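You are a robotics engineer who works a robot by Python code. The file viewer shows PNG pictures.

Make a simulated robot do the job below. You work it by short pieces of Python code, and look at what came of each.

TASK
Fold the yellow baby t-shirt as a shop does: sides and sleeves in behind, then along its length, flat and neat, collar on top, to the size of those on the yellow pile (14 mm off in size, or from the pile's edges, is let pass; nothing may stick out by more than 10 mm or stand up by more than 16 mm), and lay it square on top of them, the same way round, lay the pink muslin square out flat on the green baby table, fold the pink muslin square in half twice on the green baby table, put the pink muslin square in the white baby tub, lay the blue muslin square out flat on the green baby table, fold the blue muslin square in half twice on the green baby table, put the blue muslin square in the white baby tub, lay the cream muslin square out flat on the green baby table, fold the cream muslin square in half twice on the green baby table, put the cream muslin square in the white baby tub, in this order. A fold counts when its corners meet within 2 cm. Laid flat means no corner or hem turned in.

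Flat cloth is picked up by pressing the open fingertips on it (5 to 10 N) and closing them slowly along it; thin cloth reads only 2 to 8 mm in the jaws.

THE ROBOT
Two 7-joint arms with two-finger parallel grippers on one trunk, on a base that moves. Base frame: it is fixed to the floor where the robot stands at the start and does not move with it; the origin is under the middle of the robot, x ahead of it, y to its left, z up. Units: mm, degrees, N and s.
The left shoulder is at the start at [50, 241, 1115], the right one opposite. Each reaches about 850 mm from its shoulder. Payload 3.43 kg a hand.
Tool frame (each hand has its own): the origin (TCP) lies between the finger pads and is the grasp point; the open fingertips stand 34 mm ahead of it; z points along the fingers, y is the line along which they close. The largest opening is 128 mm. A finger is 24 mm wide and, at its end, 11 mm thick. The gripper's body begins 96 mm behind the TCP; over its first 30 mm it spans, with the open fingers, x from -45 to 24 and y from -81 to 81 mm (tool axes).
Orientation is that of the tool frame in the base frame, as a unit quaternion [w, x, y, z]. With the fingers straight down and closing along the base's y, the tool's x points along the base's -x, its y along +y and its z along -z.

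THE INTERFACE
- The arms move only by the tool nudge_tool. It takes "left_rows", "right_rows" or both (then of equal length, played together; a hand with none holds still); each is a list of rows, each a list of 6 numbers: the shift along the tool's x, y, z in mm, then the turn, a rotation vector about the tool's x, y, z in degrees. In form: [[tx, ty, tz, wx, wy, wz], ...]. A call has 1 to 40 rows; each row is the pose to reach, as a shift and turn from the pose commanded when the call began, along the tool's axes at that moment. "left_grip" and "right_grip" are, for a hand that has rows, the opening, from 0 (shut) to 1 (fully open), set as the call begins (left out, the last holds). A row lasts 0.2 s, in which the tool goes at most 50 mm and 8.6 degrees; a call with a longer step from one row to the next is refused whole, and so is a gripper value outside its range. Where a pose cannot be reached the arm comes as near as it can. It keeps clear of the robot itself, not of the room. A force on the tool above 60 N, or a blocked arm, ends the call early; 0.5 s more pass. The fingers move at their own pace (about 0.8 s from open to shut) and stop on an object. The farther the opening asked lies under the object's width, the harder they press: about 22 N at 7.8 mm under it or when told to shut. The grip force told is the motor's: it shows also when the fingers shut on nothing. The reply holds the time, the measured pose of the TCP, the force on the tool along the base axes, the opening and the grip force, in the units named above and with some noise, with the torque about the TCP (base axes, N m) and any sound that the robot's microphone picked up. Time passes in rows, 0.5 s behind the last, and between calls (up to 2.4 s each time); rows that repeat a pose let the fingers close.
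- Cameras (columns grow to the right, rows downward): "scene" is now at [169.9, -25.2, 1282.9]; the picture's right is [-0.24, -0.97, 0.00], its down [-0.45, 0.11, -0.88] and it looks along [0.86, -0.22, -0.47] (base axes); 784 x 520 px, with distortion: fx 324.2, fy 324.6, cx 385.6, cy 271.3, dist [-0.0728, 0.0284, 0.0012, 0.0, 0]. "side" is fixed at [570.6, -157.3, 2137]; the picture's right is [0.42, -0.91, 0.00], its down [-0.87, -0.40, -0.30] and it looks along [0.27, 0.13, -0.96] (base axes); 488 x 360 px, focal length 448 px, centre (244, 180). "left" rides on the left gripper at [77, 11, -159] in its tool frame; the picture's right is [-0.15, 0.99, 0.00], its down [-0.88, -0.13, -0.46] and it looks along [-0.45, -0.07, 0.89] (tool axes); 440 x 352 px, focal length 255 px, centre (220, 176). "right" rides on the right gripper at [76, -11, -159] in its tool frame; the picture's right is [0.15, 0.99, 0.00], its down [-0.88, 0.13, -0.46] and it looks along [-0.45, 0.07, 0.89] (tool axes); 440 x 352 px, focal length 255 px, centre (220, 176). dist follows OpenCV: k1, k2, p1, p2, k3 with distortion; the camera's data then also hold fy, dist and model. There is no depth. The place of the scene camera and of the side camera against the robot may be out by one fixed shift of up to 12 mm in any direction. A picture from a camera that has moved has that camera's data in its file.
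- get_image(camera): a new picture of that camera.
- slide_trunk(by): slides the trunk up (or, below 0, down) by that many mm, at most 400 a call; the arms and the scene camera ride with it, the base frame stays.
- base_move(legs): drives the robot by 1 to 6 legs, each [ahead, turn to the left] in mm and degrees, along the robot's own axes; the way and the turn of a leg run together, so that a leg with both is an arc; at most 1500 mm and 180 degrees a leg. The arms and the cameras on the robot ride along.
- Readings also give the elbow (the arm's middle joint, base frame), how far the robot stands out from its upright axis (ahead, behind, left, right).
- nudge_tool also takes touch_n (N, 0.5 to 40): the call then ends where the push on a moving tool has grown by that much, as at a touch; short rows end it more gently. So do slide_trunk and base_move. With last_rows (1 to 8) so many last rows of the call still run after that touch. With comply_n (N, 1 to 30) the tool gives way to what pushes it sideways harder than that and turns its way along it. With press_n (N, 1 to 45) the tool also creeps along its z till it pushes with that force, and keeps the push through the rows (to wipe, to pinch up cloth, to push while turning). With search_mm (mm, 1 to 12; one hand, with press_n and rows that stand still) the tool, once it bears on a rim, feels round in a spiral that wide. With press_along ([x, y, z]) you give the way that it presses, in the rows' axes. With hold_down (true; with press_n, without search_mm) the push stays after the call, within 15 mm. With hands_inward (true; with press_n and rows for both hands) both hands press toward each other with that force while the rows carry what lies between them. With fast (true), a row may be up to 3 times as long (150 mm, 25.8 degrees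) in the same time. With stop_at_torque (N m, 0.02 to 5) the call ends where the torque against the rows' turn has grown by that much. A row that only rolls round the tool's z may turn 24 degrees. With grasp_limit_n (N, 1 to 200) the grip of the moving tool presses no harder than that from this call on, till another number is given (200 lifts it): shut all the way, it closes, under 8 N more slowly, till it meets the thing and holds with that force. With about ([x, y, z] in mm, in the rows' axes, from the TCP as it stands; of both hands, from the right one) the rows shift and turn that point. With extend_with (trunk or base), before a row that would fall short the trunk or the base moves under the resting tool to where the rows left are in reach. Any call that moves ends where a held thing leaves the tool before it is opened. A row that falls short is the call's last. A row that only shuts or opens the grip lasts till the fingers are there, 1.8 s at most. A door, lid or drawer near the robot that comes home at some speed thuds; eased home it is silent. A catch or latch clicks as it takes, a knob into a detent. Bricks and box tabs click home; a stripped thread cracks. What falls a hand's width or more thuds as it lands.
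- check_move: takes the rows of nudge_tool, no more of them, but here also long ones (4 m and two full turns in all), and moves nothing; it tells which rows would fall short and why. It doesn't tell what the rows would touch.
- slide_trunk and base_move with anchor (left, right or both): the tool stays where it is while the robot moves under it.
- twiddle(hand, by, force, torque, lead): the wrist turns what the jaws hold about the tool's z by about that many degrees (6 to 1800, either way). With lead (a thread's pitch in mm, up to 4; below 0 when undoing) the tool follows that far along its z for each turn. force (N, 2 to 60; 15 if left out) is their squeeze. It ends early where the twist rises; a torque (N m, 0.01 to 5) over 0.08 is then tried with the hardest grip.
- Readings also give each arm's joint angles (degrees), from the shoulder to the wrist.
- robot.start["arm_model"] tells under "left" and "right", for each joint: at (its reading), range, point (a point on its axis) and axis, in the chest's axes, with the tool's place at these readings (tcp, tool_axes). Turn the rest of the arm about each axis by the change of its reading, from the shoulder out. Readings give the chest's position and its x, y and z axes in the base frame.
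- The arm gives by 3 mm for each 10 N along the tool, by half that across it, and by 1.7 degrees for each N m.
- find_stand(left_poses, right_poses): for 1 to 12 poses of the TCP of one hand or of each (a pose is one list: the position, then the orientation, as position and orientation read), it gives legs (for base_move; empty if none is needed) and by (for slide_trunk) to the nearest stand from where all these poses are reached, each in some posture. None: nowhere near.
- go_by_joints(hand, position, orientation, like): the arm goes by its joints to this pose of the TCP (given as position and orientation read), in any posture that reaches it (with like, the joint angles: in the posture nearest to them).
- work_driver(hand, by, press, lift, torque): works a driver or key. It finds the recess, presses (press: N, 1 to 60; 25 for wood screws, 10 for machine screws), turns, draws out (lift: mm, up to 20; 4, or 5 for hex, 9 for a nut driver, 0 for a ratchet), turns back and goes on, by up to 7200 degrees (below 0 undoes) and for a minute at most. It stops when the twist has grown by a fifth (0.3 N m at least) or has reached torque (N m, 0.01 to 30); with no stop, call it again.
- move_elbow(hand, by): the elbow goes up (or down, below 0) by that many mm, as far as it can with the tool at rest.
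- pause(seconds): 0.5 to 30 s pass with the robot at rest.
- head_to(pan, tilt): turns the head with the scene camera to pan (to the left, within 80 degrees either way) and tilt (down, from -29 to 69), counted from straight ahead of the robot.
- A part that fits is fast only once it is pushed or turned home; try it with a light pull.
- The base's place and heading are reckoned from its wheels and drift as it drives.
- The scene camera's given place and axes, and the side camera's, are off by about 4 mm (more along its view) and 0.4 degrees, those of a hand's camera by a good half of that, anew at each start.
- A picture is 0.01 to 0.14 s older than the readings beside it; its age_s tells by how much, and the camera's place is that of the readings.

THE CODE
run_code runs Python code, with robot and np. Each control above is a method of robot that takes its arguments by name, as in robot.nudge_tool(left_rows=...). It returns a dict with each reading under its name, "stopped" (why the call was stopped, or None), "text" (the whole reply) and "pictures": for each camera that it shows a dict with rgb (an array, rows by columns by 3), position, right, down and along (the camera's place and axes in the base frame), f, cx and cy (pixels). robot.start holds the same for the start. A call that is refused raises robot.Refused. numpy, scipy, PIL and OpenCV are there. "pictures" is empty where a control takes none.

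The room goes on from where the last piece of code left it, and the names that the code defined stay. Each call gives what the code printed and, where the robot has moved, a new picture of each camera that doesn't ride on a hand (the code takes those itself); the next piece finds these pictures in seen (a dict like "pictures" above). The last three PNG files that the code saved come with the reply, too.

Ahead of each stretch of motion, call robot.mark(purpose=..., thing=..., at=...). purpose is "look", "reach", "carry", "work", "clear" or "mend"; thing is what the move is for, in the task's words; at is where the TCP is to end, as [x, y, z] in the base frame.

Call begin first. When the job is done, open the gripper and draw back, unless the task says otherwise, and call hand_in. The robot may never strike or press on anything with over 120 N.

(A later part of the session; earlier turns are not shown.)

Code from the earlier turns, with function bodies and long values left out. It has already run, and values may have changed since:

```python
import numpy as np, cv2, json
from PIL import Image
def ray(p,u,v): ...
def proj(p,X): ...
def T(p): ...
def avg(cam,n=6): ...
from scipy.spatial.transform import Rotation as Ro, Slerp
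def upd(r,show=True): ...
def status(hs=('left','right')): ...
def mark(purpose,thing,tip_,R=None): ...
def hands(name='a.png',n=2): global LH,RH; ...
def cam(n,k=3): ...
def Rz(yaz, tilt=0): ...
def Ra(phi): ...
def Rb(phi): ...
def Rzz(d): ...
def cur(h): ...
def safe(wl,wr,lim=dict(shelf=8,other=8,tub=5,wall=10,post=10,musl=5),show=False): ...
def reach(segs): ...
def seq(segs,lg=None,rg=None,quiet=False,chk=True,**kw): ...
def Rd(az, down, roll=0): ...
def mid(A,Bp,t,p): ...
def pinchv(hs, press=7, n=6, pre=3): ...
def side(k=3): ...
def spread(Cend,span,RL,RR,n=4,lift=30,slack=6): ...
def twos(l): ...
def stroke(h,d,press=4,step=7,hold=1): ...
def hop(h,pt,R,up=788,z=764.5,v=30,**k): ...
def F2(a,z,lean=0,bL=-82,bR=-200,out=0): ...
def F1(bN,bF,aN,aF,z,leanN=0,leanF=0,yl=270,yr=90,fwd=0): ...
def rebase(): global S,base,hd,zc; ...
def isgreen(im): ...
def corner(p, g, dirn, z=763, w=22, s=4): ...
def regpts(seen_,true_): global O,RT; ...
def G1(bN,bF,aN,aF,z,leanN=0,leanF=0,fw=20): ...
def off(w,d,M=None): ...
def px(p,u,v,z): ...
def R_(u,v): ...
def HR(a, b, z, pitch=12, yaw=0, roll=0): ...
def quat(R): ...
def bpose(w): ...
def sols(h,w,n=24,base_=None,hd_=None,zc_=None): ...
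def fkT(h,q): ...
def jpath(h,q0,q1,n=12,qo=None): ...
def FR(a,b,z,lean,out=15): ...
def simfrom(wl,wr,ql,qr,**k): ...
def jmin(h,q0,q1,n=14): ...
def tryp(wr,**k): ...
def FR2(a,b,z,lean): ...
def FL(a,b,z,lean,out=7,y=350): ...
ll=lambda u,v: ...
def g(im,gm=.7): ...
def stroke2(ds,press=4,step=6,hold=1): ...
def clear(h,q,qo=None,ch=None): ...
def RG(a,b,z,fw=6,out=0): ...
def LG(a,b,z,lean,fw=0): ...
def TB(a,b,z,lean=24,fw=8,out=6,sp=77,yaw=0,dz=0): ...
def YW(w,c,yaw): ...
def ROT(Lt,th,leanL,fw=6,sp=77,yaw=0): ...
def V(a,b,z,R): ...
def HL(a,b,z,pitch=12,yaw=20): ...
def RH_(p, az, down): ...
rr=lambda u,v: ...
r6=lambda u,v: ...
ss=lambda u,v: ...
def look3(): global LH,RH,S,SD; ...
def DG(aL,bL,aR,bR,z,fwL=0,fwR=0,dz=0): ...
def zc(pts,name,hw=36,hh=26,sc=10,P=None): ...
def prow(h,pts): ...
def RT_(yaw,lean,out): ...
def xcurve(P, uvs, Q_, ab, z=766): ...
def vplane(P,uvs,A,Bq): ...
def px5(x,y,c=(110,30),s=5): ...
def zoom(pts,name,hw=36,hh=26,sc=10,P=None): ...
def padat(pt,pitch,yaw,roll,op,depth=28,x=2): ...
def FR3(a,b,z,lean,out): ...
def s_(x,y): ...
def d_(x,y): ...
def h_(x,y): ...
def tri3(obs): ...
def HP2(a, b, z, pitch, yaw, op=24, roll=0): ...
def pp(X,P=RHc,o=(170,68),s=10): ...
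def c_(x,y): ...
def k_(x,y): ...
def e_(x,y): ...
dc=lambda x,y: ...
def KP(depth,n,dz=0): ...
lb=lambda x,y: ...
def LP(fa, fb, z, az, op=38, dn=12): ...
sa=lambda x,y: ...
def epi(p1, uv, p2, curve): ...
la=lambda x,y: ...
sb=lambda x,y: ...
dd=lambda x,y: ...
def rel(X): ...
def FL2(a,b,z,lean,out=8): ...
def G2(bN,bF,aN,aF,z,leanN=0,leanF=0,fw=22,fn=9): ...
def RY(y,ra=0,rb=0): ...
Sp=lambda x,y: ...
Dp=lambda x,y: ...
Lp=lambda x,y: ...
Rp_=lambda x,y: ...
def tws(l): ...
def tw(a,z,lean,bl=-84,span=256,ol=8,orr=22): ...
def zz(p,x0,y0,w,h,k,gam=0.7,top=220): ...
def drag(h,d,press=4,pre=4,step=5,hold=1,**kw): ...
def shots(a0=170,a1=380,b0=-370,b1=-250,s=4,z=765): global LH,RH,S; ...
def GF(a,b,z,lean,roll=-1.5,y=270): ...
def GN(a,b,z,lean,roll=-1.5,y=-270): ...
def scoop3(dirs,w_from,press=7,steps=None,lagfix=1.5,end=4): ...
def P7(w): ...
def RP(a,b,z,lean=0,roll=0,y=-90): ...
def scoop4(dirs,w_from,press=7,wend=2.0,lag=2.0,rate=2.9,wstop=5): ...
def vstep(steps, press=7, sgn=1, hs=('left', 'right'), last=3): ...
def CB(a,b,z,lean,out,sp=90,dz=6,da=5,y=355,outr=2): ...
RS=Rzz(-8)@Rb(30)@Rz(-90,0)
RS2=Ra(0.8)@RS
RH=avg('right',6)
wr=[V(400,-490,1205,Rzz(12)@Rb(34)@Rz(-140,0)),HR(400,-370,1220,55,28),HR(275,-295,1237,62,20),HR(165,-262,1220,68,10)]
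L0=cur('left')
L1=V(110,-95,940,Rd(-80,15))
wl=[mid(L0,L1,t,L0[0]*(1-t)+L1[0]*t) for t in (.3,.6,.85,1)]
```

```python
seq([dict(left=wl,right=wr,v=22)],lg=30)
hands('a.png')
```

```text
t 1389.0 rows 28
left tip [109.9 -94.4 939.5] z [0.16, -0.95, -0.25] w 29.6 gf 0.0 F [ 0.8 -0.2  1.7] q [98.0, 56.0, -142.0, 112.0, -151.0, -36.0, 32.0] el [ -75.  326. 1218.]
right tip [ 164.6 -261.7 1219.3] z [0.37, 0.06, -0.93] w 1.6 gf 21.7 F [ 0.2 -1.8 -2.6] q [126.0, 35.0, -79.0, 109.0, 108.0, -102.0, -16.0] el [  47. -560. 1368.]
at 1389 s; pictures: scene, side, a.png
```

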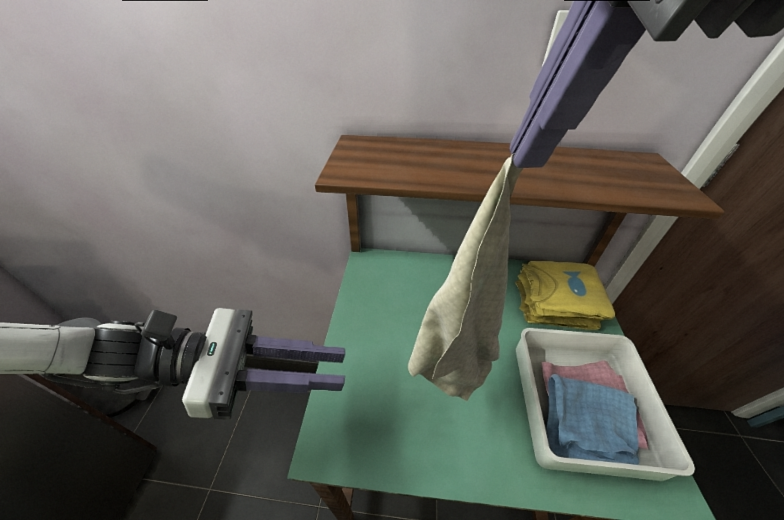

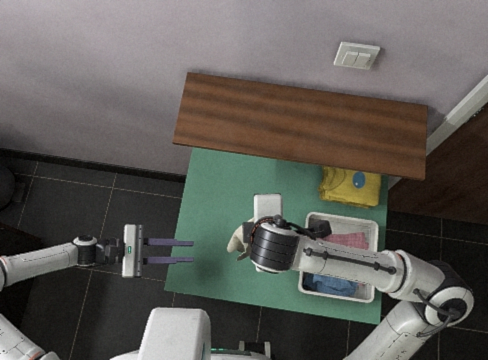

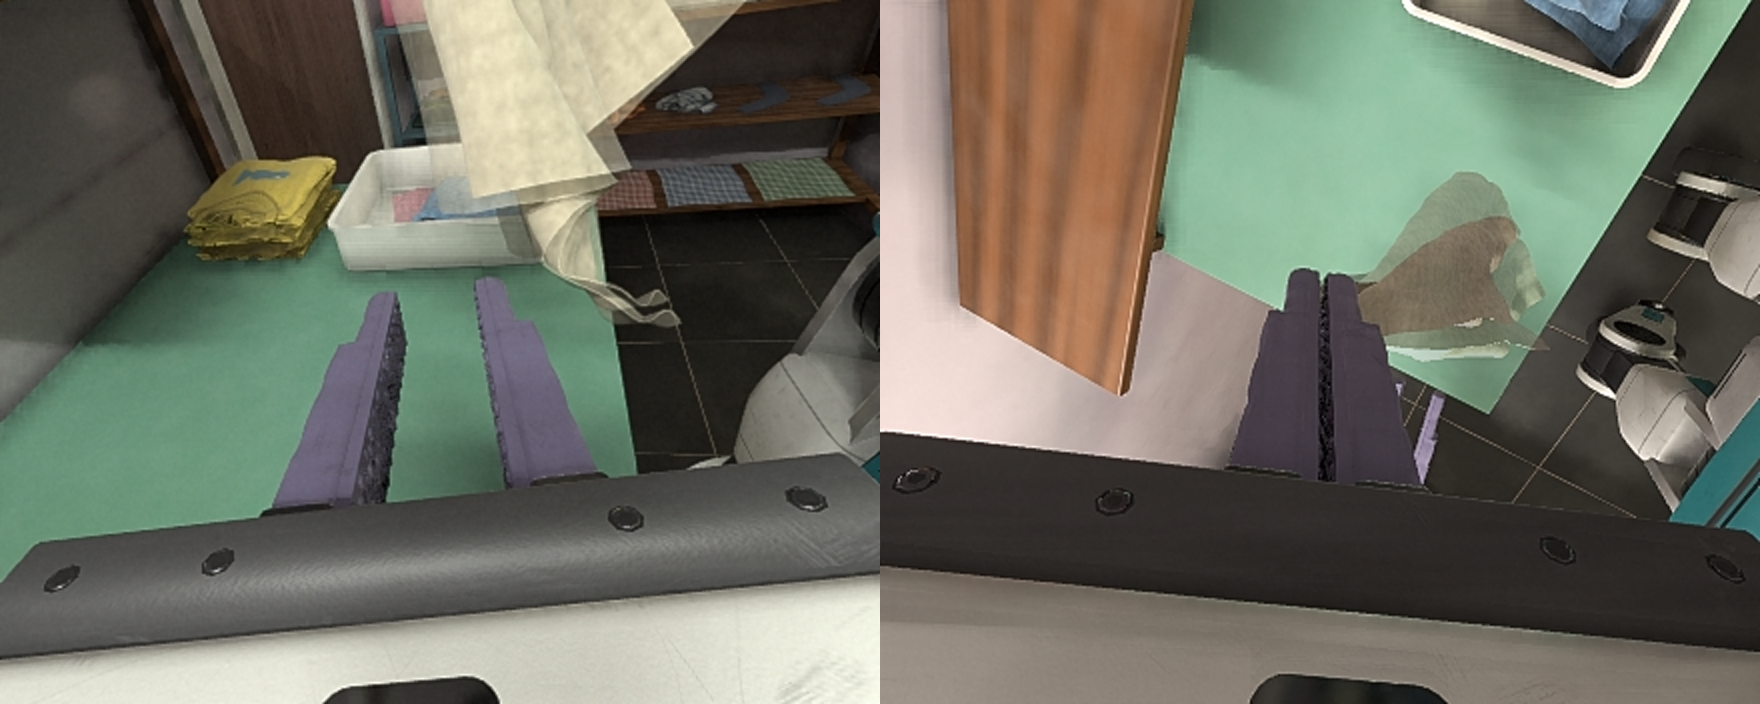

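```python
S=cam('scene',3); LH=avg('left',3); RH=avg('right',3); SD=side(2)
Image.fromarray(np.hstack([zz(S,380,140,170,270,4,1.0,255),zz(LH,160,0,240,216,5,1.0,255)])).save('a.png')
Image.fromarray(np.hstack([zz(RH,190,50,170,160,5,0.7,255),zz(SD,200,190,100,100,8,1.0,255)])).save('b.png')
```

```text
at 1392 s; pictures: a.png, b.png
```

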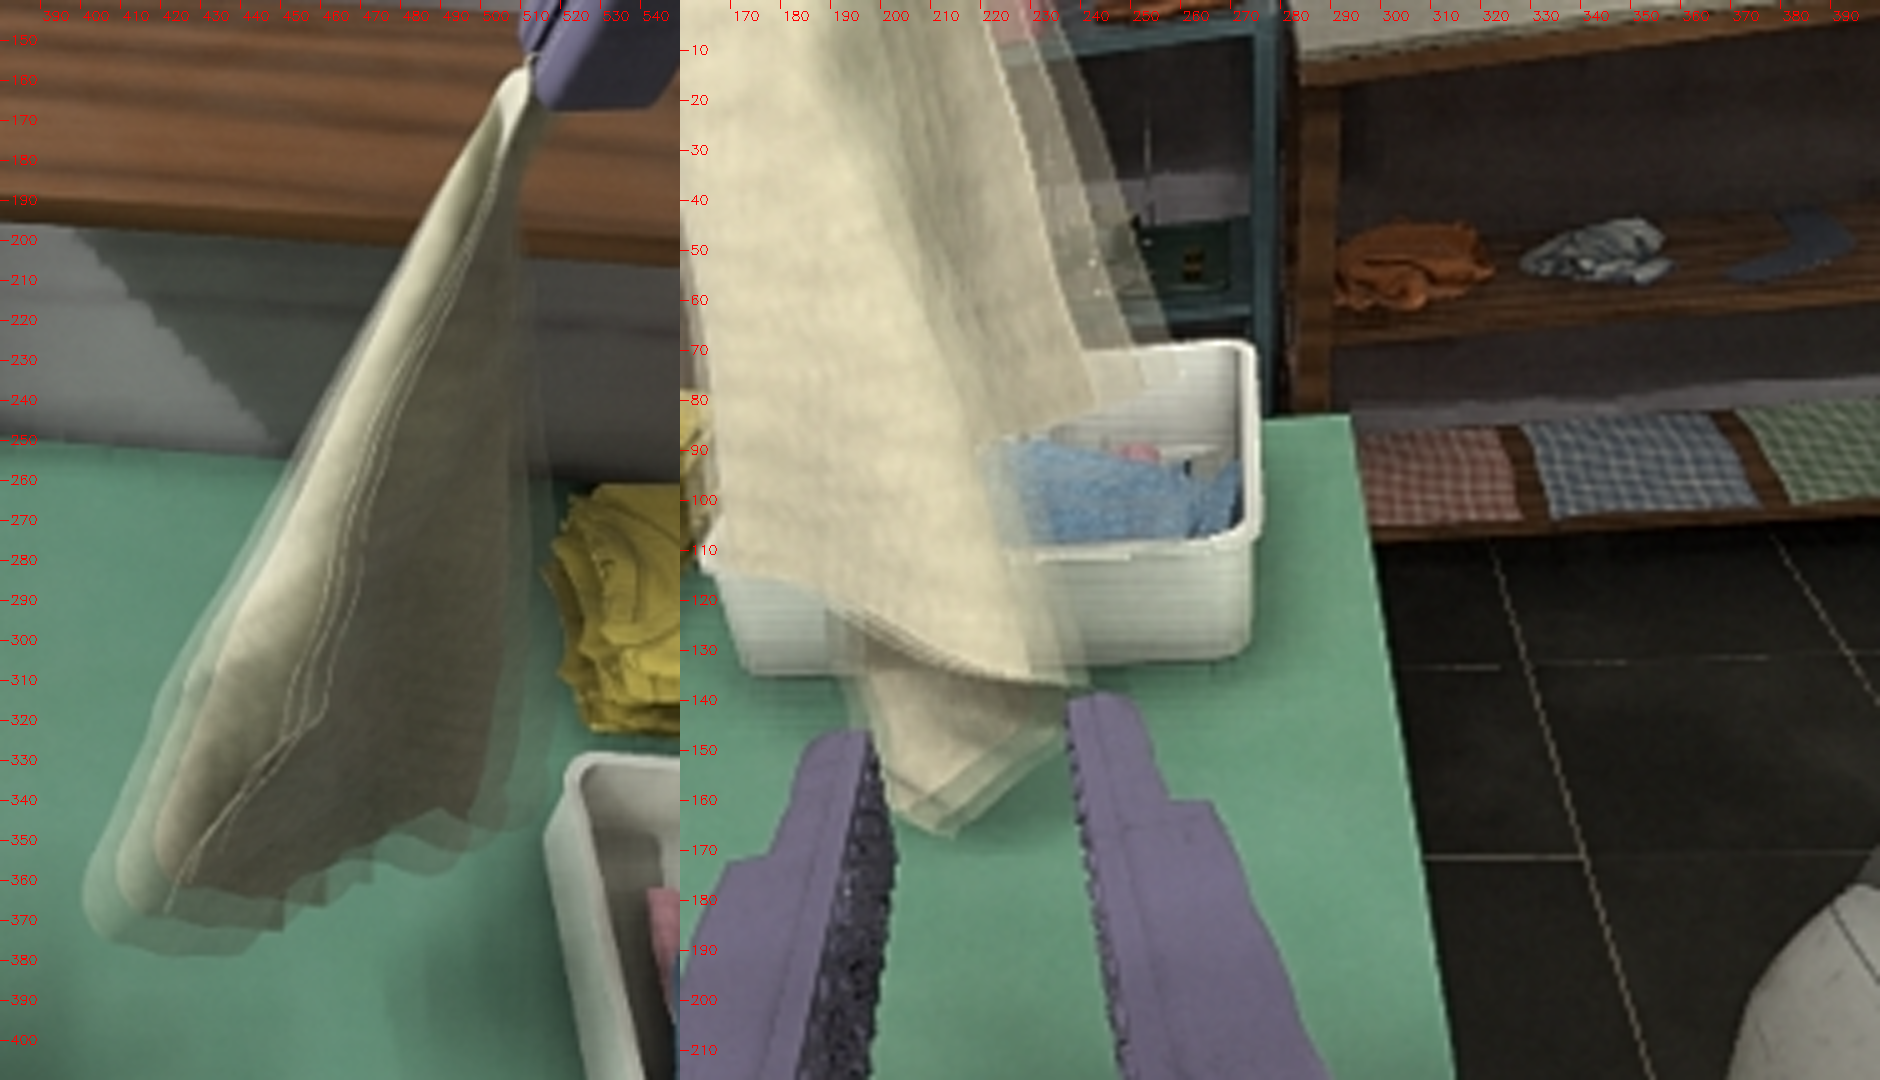

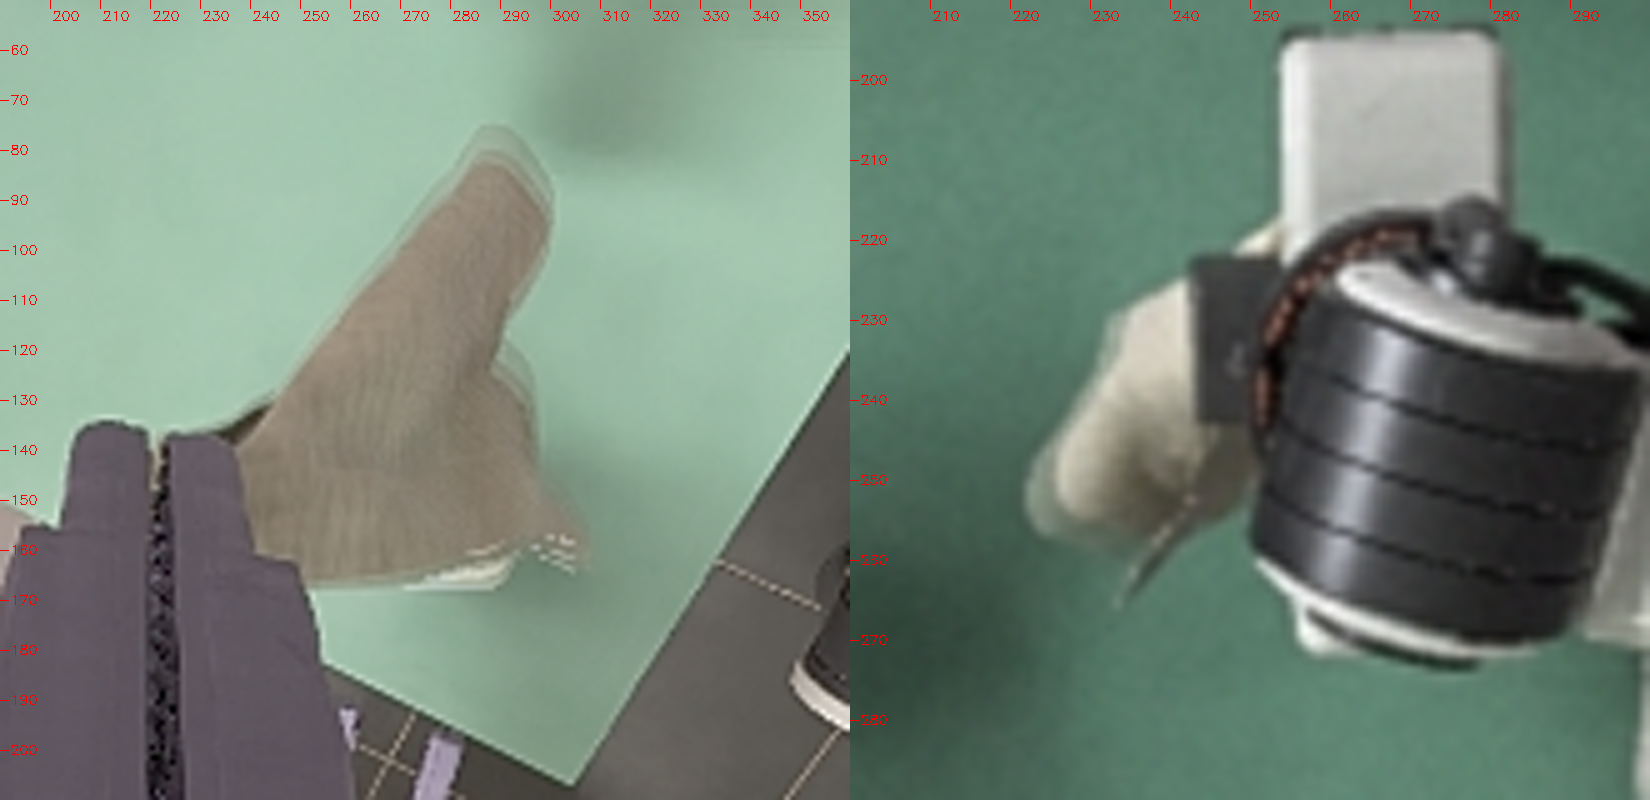

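```python
upd(robot.pause(seconds=2.0))
S=cam('scene',2); LH=avg('left',2); RH=avg('right',2); SD=side(2)
Image.fromarray(np.hstack([zz(S,380,140,170,270,4,1.0,255),zz(LH,130,0,200,216,5,1.0,255)])).save('a.png')
Image.fromarray(np.hstack([zz(RH,190,50,170,160,5,0.7,255),zz(SD,200,190,100,100,8,1.0,255)])).save('b.png')
```

```text
at 1397 s; pictures: scene, side, a.png, b.png
```

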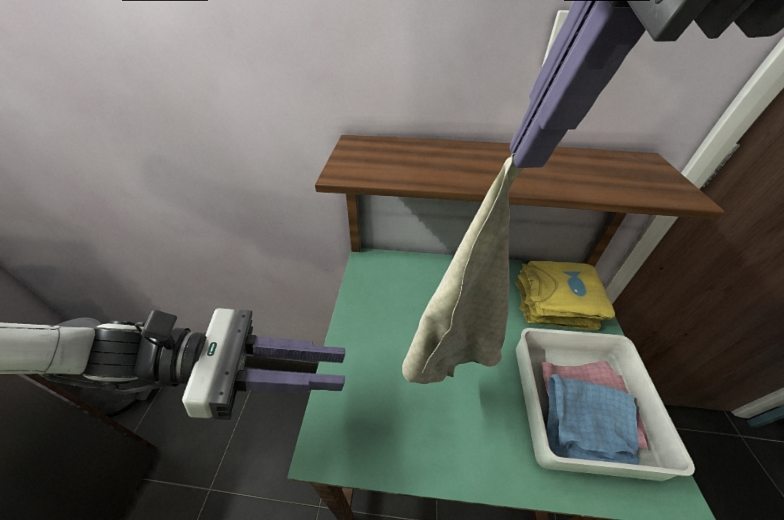

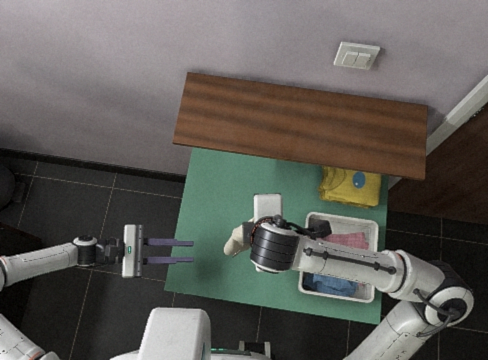

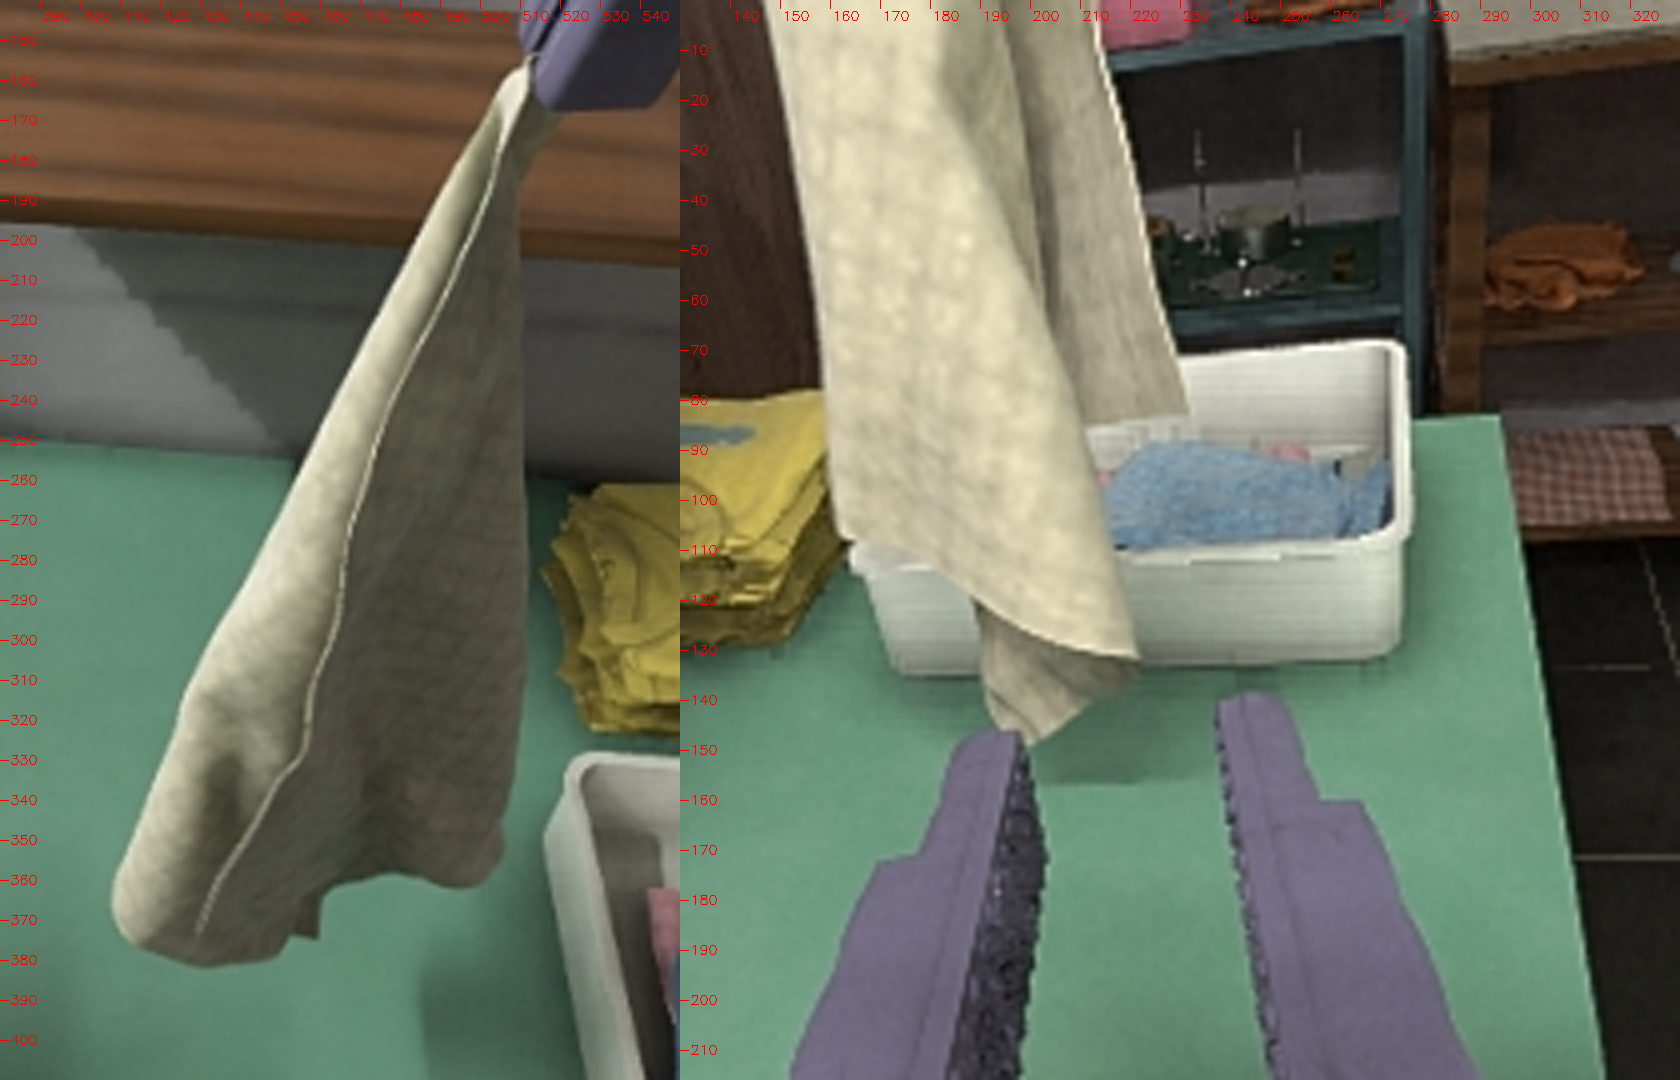

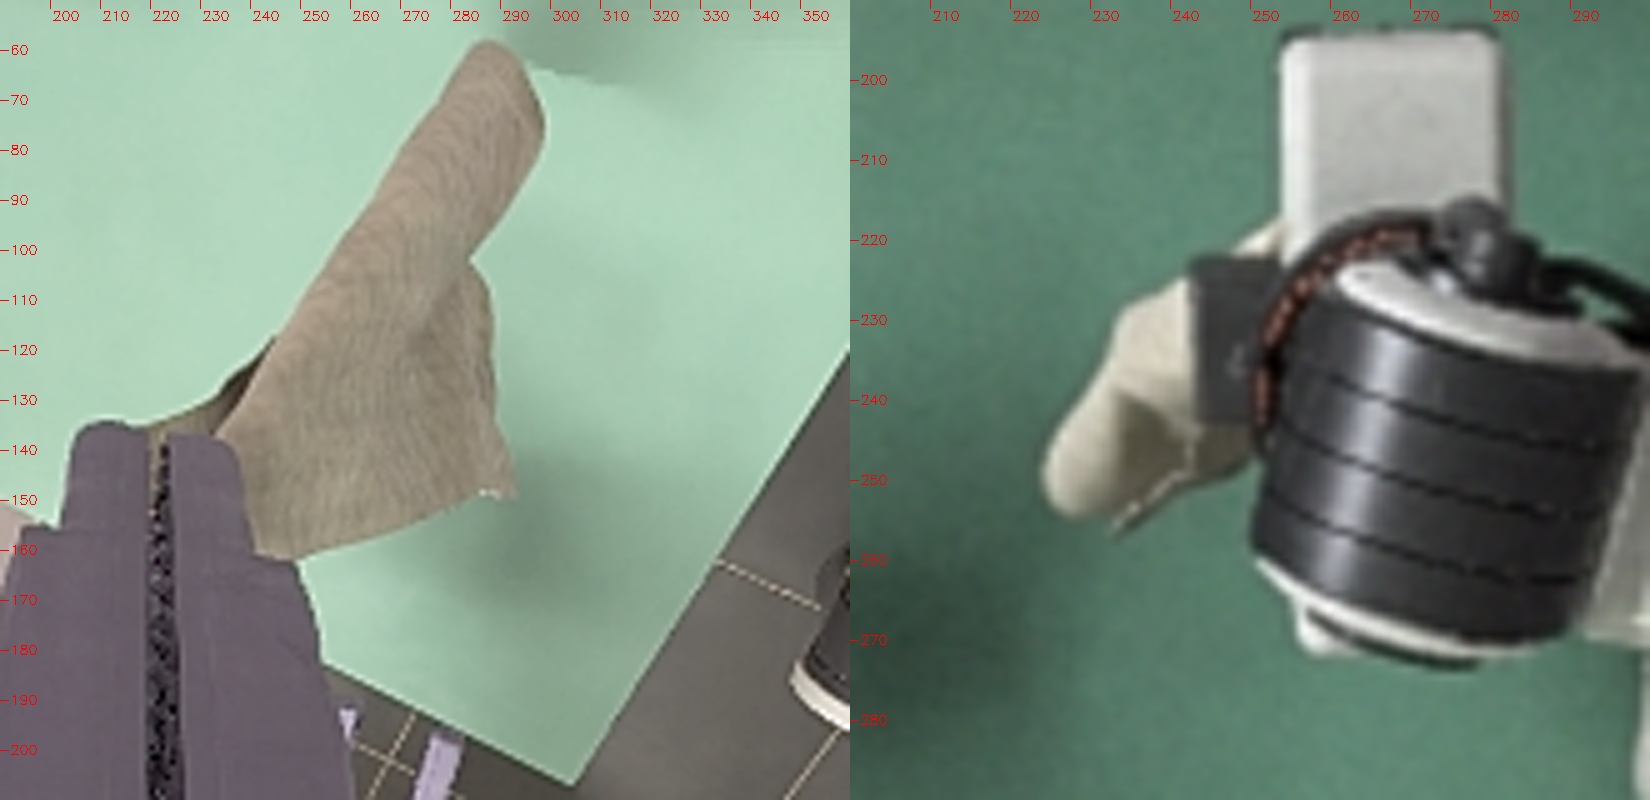

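```python
print('corner',tri3([(S,(429,374)),(LH,(231.5,83)),(RH,(293,150)),(SD,(232.7,257))]))
print('corner',tri3([(S,(429,374)),(LH,(231.5,83))]))
for uv in [(456,325),(464,290),(476,245)]:
    # hem points: match scene ray with left-camera hem line
    o,d=ray(S,*uv); d=np.ravel(d)
    for s in np.arange(250,600,2.):
        X=o+d/np.linalg.norm(d)*s; u=np.ravel(proj(LH,X))
        hx=np.interp(u[1],[-200,0,40,83],[170,214,222.5,231.5])
        if abs(u[0]-hx)<1.2: print(uv,T(X).round(),u.round())
print('low hem',tri3([(RH,(289,125)),(LH,(212,85))]))
print('left lobe',tri3([(S,(412,372)),(LH,(221,131)),(SD,(226,253))]))
print('bottom',tri3([(S,(459.5,374.5)),(LH,(200,149))]))
```

```text
corner (array([ 109.4, -203.6,  950.3]), [3.6, 1.8, 2.2, 0.9])
corner (array([ 110.7, -207.2,  947.7]), [1.2, 1.2])
(456, 325) [ 124. -228. 1039.] [210. -19.]
(464, 290) [ 129. -228. 1093.] [ 193. -101.]
(464, 290) [ 131. -229. 1091.] [191. -98.]
(476, 245) [ 132. -229. 1152.] [ 171. -231.]
(476, 245) [ 133. -230. 1150.] [ 169. -227.]
low hem (array([ 137.6, -235.2,  936.3]), [2.7, 2.7])
left lobe (array([ 127.1, -183.1,  905. ]), [5.8, 2.4, 4.2])
bottom (array([ 187.6, -274.3,  809.8]), [1.0, 1.0])
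at 1397 s; pictures: none, as the robot has not moved
```

```python
mark('reach','cream muslin square',(205,-232,922),Rd(-72,15))
R0=cur('right'); L0=cur('left')
R1=HR(225,-290,1185,70,-15); L1=V(174,-142,943,Rd(-72,15))
ts=np.linspace(0,1,12)[1:]; sm=ts*ts*(3-2*ts)
wr=[mid(R0,R1,t,R0[0]*(1-t)+R1[0]*t) for t in sm]; wl=[mid(L0,L1,t,L0[0]*(1-t)+L1[0]*t) for t in sm]
safe(wl[3::4]+wl[-1:],wr[3::4]+wr[-1:],lim=dict(other=8,tub=5,wall=10,shelf=8),show=True)
```

```text
0 0.0 e 0.0 0.0 [  96   57 -139  113 -155  -35   35] [135  36 -90 109 113 -96 -19] [205, 224, 314, 166, 370, 377, 410, 306]
0 1.0 e 0.0 0.0 [  94   55 -136  112 -149  -32   33] [134  35 -93 107 111 -96 -14] [190, 204, 300, 167, 353, 362, 390, 292]
1 1.0 e 0.0 0.0 [  91   51 -131  111 -139  -26   27] [133  33 -98 103 108 -96  -6] [165, 167, 276, 169, 318, 337, 356, 269]
2 1.0 e 0.0 0.0 [  89   49 -128  110 -136  -23   25] [ 133   32 -100  101  107  -96   -3] [157, 154, 268, 169, 305, 329, 344, 261]
{'shelf': 157.0, 'musl': 154.0, 'tub': 268.0, 'table': 166.0, 'wall': 305.0, 'post': 329.0, 'pile': 344.0, 'other': 261.0}
at 1397 s; pictures: none, as the robot has not moved
```

```python
seq([dict(left=[L1],right=[R1],v=9.5,hold=2)])
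def look4(name='a.png',n=2,sb=(380,140,200,270),lb=(130,0,200,216)):
    global S,LH,RH,SD
    S=cam('scene',n); LH=avg('left',n); RH=avg('right',n); SD=side(n)
    Image.fromarray(np.hstack([zz(S,*sb,4,1.0,255),zz(LH,*lb,5,1.0,255)])).save(name)
look4()
```

```text
t 1402.6 rows 13
left tip [ 174.6 -141.4  942.5] z [0.3, -0.92, -0.26] w 29.6 gf 0.1 F [-1.6  0.3  1.2] q [89.0, 50.0, -128.0, 110.0, -137.0, -23.0, 26.0] el [ -44.  306. 1191.]
right tip [ 225.8 -290.3 1183.8] z [0.33, -0.09, -0.94] w 1.6 gf 22.5 F [-1.  -1.5 -1.9] q [124.0, 32.0, -89.0, 100.0, 102.0, -104.0, -1.0] el [  61. -546. 1359.]
at 1403 s; pictures: scene, side, a.png
```

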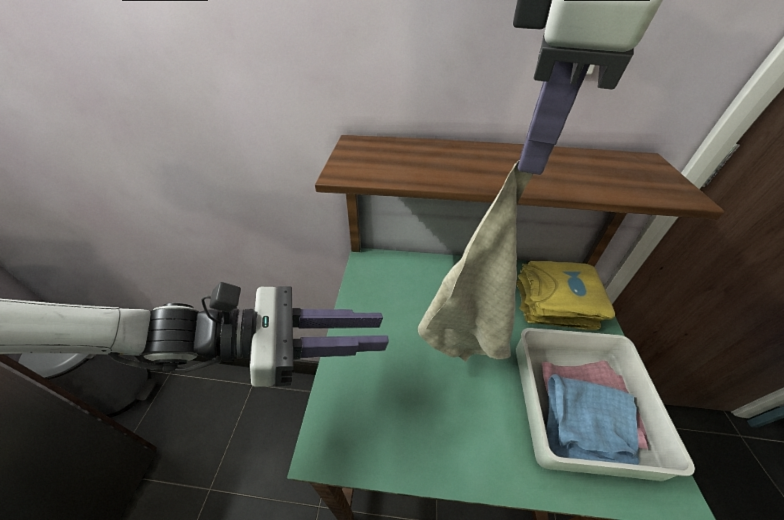

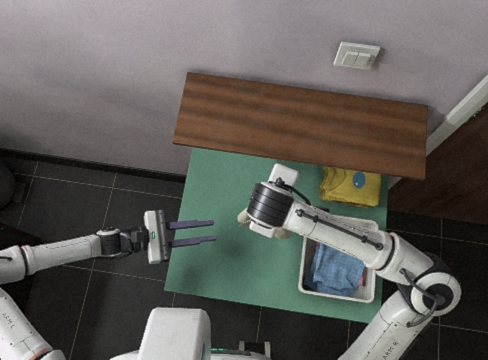

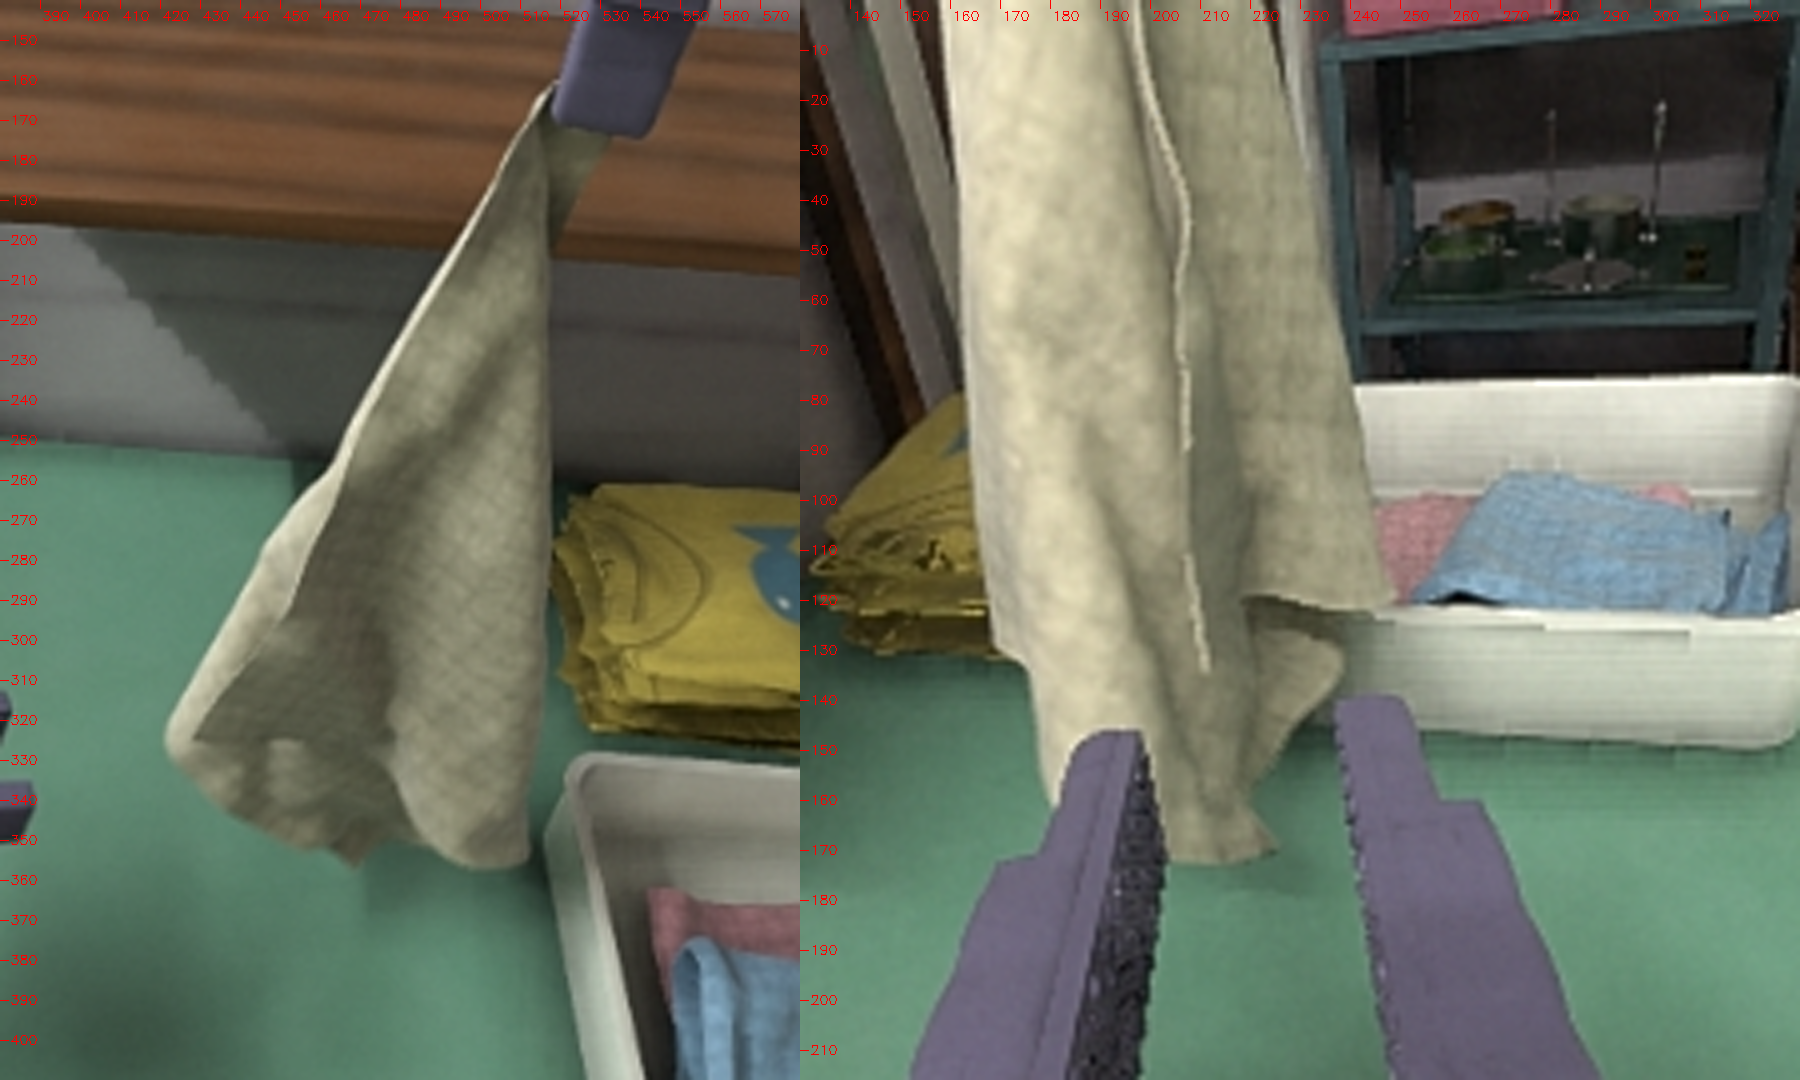

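```python
look4('b.png')
Image.fromarray(np.hstack([zz(RH,190,50,170,160,5,0.7,255),zz(SD,200,170,100,100,8,1.0,255)])).save('c.png')
```

```text
at 1404 s; pictures: b.png, c.png
```

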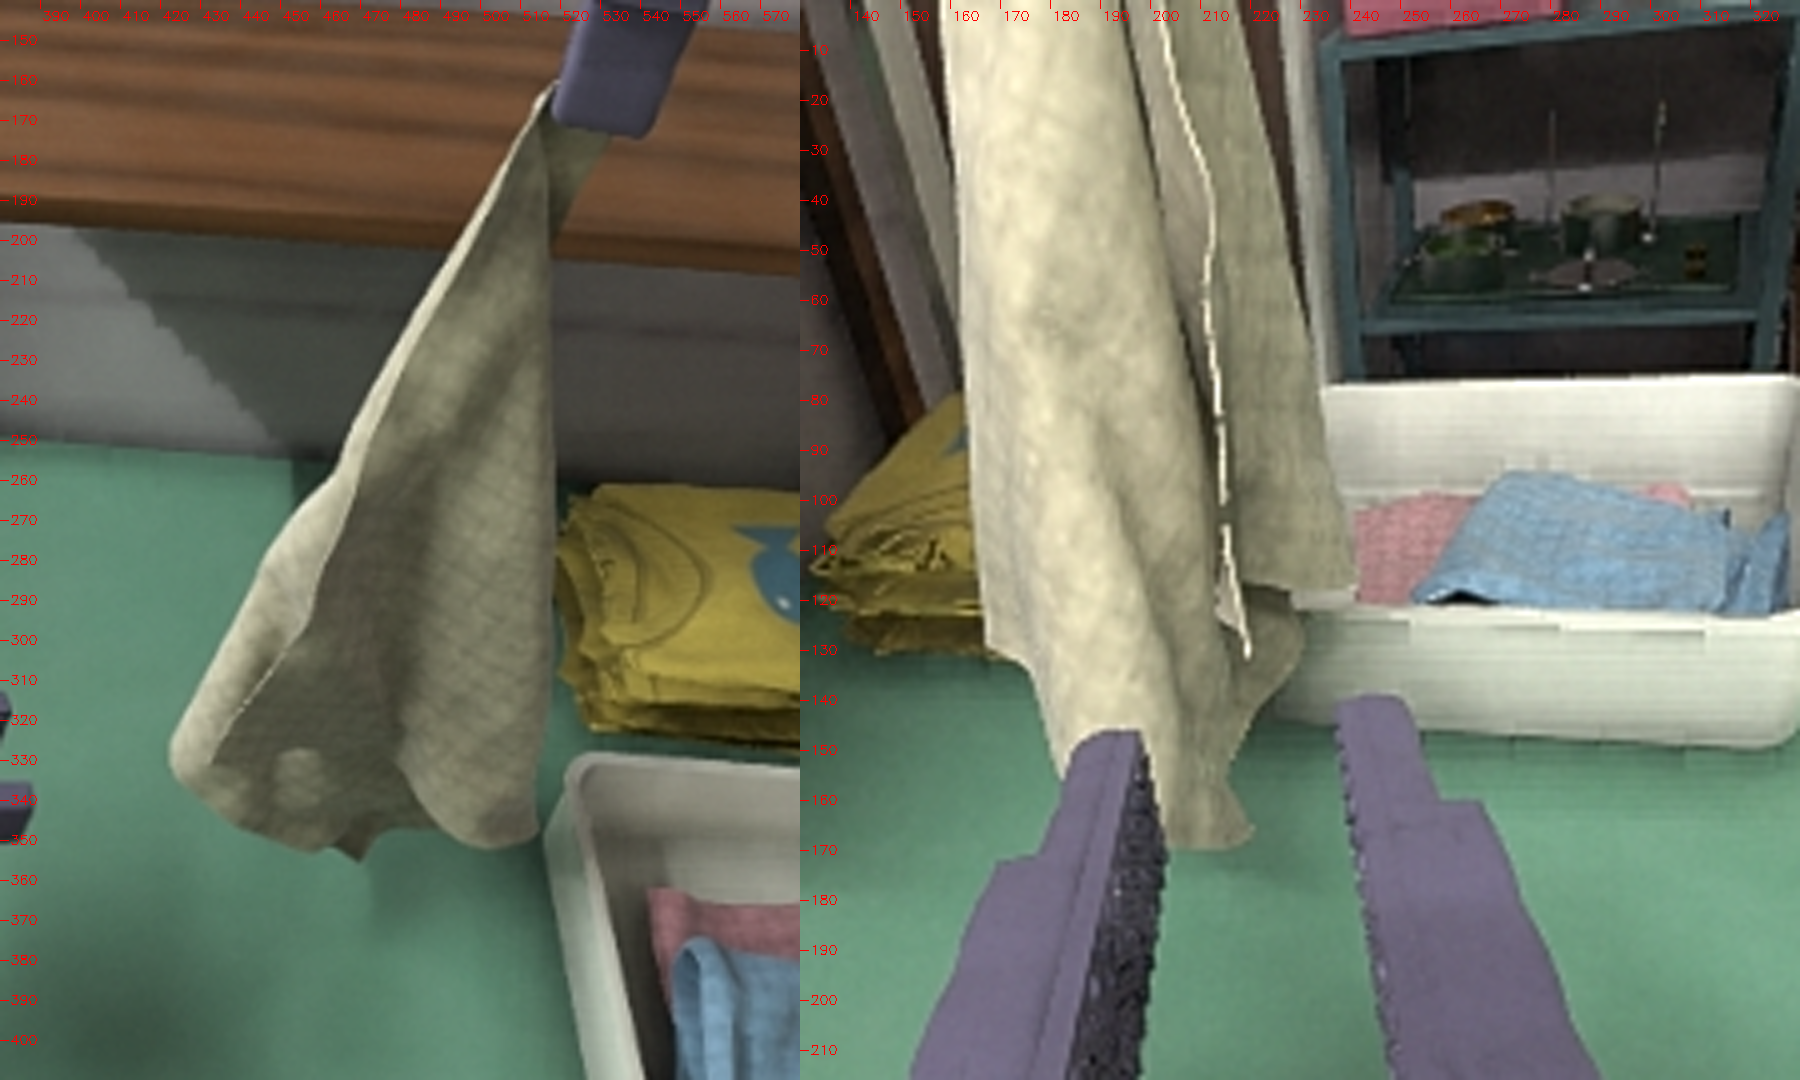

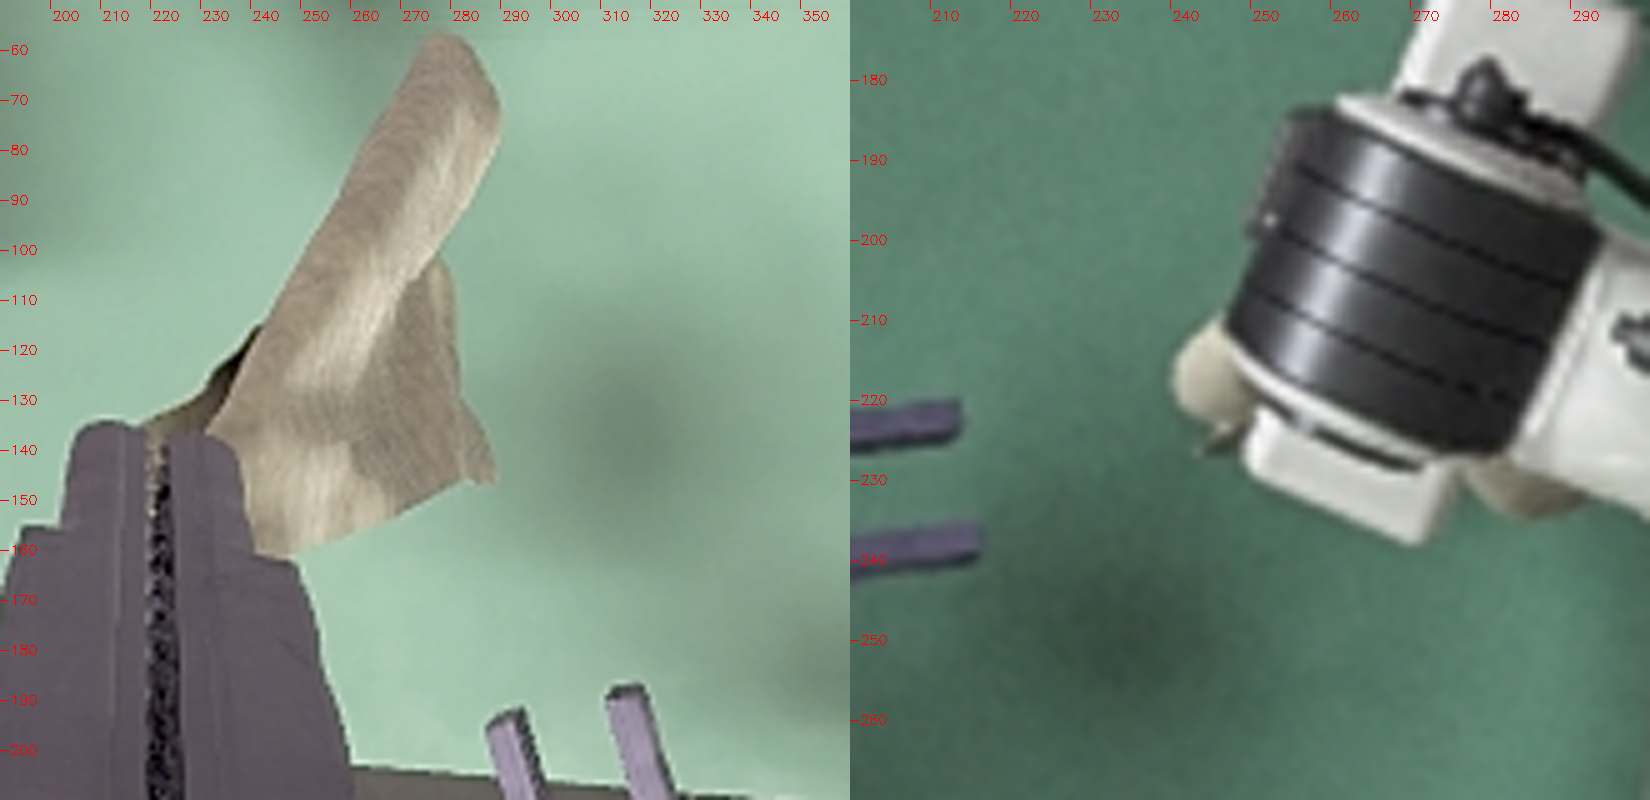

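```python
print('corner',tri3([(S,(433,331)),(LH,(219.5,132)),(RH,(289,147)),(SD,(242.7,227))]))
print('corner',tri3([(S,(433,331)),(LH,(219.5,132))]),tri3([(S,(428,325)),(LH,(211.5,134))]))
print('hem up',tri3([(S,(458,293)),(LH,(213.5,80))]),epi(S,(458,293),LH,[(202,0),(212,40),(211,65),(215,110)]),epi(S,(442,315),LH,[(211,65),(215,110),(219,130)]))
print('lobe',tri3([(S,(424,332)),(LH,(190,170)),(SD,(241,217))]))
```

```text
corner (array([ 200.3, -214.9,  912.9]), [1.8, 1.4, 1.6, 1.4])
corner (array([ 202. , -215.9,  911.3]), [1.1, 1.1]) (array([ 209.3, -207.5,  914.5]), [2.0, 2.0])
hem up (array([ 220.3, -246.5,  966.4]), [13.6, 13.6]) (array([ 203.7, -240.2, 1005.6]), 0.3) (array([ 204.1, -224.9,  953.4]), 0.2)
lobe (array([ 241.1, -205.4,  856.8]), [2.8, 4.4, 1.8])
at 1404 s; pictures: none, as the robot has not moved
```

```python
look4('a.png')
RLc=Rd(-72,15)
seq([dict(left=[V(195,-190,930.5,RLc)],v=14),dict(left=[V(209,-233.5,918.5,RLc)],v=9)],lg=24)
look4('b.png',sb=(390,220,150,162),lb=(150,70,140,130)) if False else None
S=cam('scene',2); LH=avg('left',2); RH=avg('right',2)
Image.fromarray(np.hstack([zz(S,390,250,130,120,7,1.0,255),zz(LH,160,80,120,120,7,1.0,255)])).save('b.png')
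```

```text
t 1406.8 rows 14
left tip [ 209.6 -232.3  917.9] z [0.3, -0.92, -0.26] w 23.6 gf 0.2 F [-0.6  1.2  1.1] q [77.0, 34.0, -115.0, 100.0, -130.0, -16.0, 20.0] el [   8.  244. 1140.]
at 1407 s; pictures: scene, side, a.png, b.png
```

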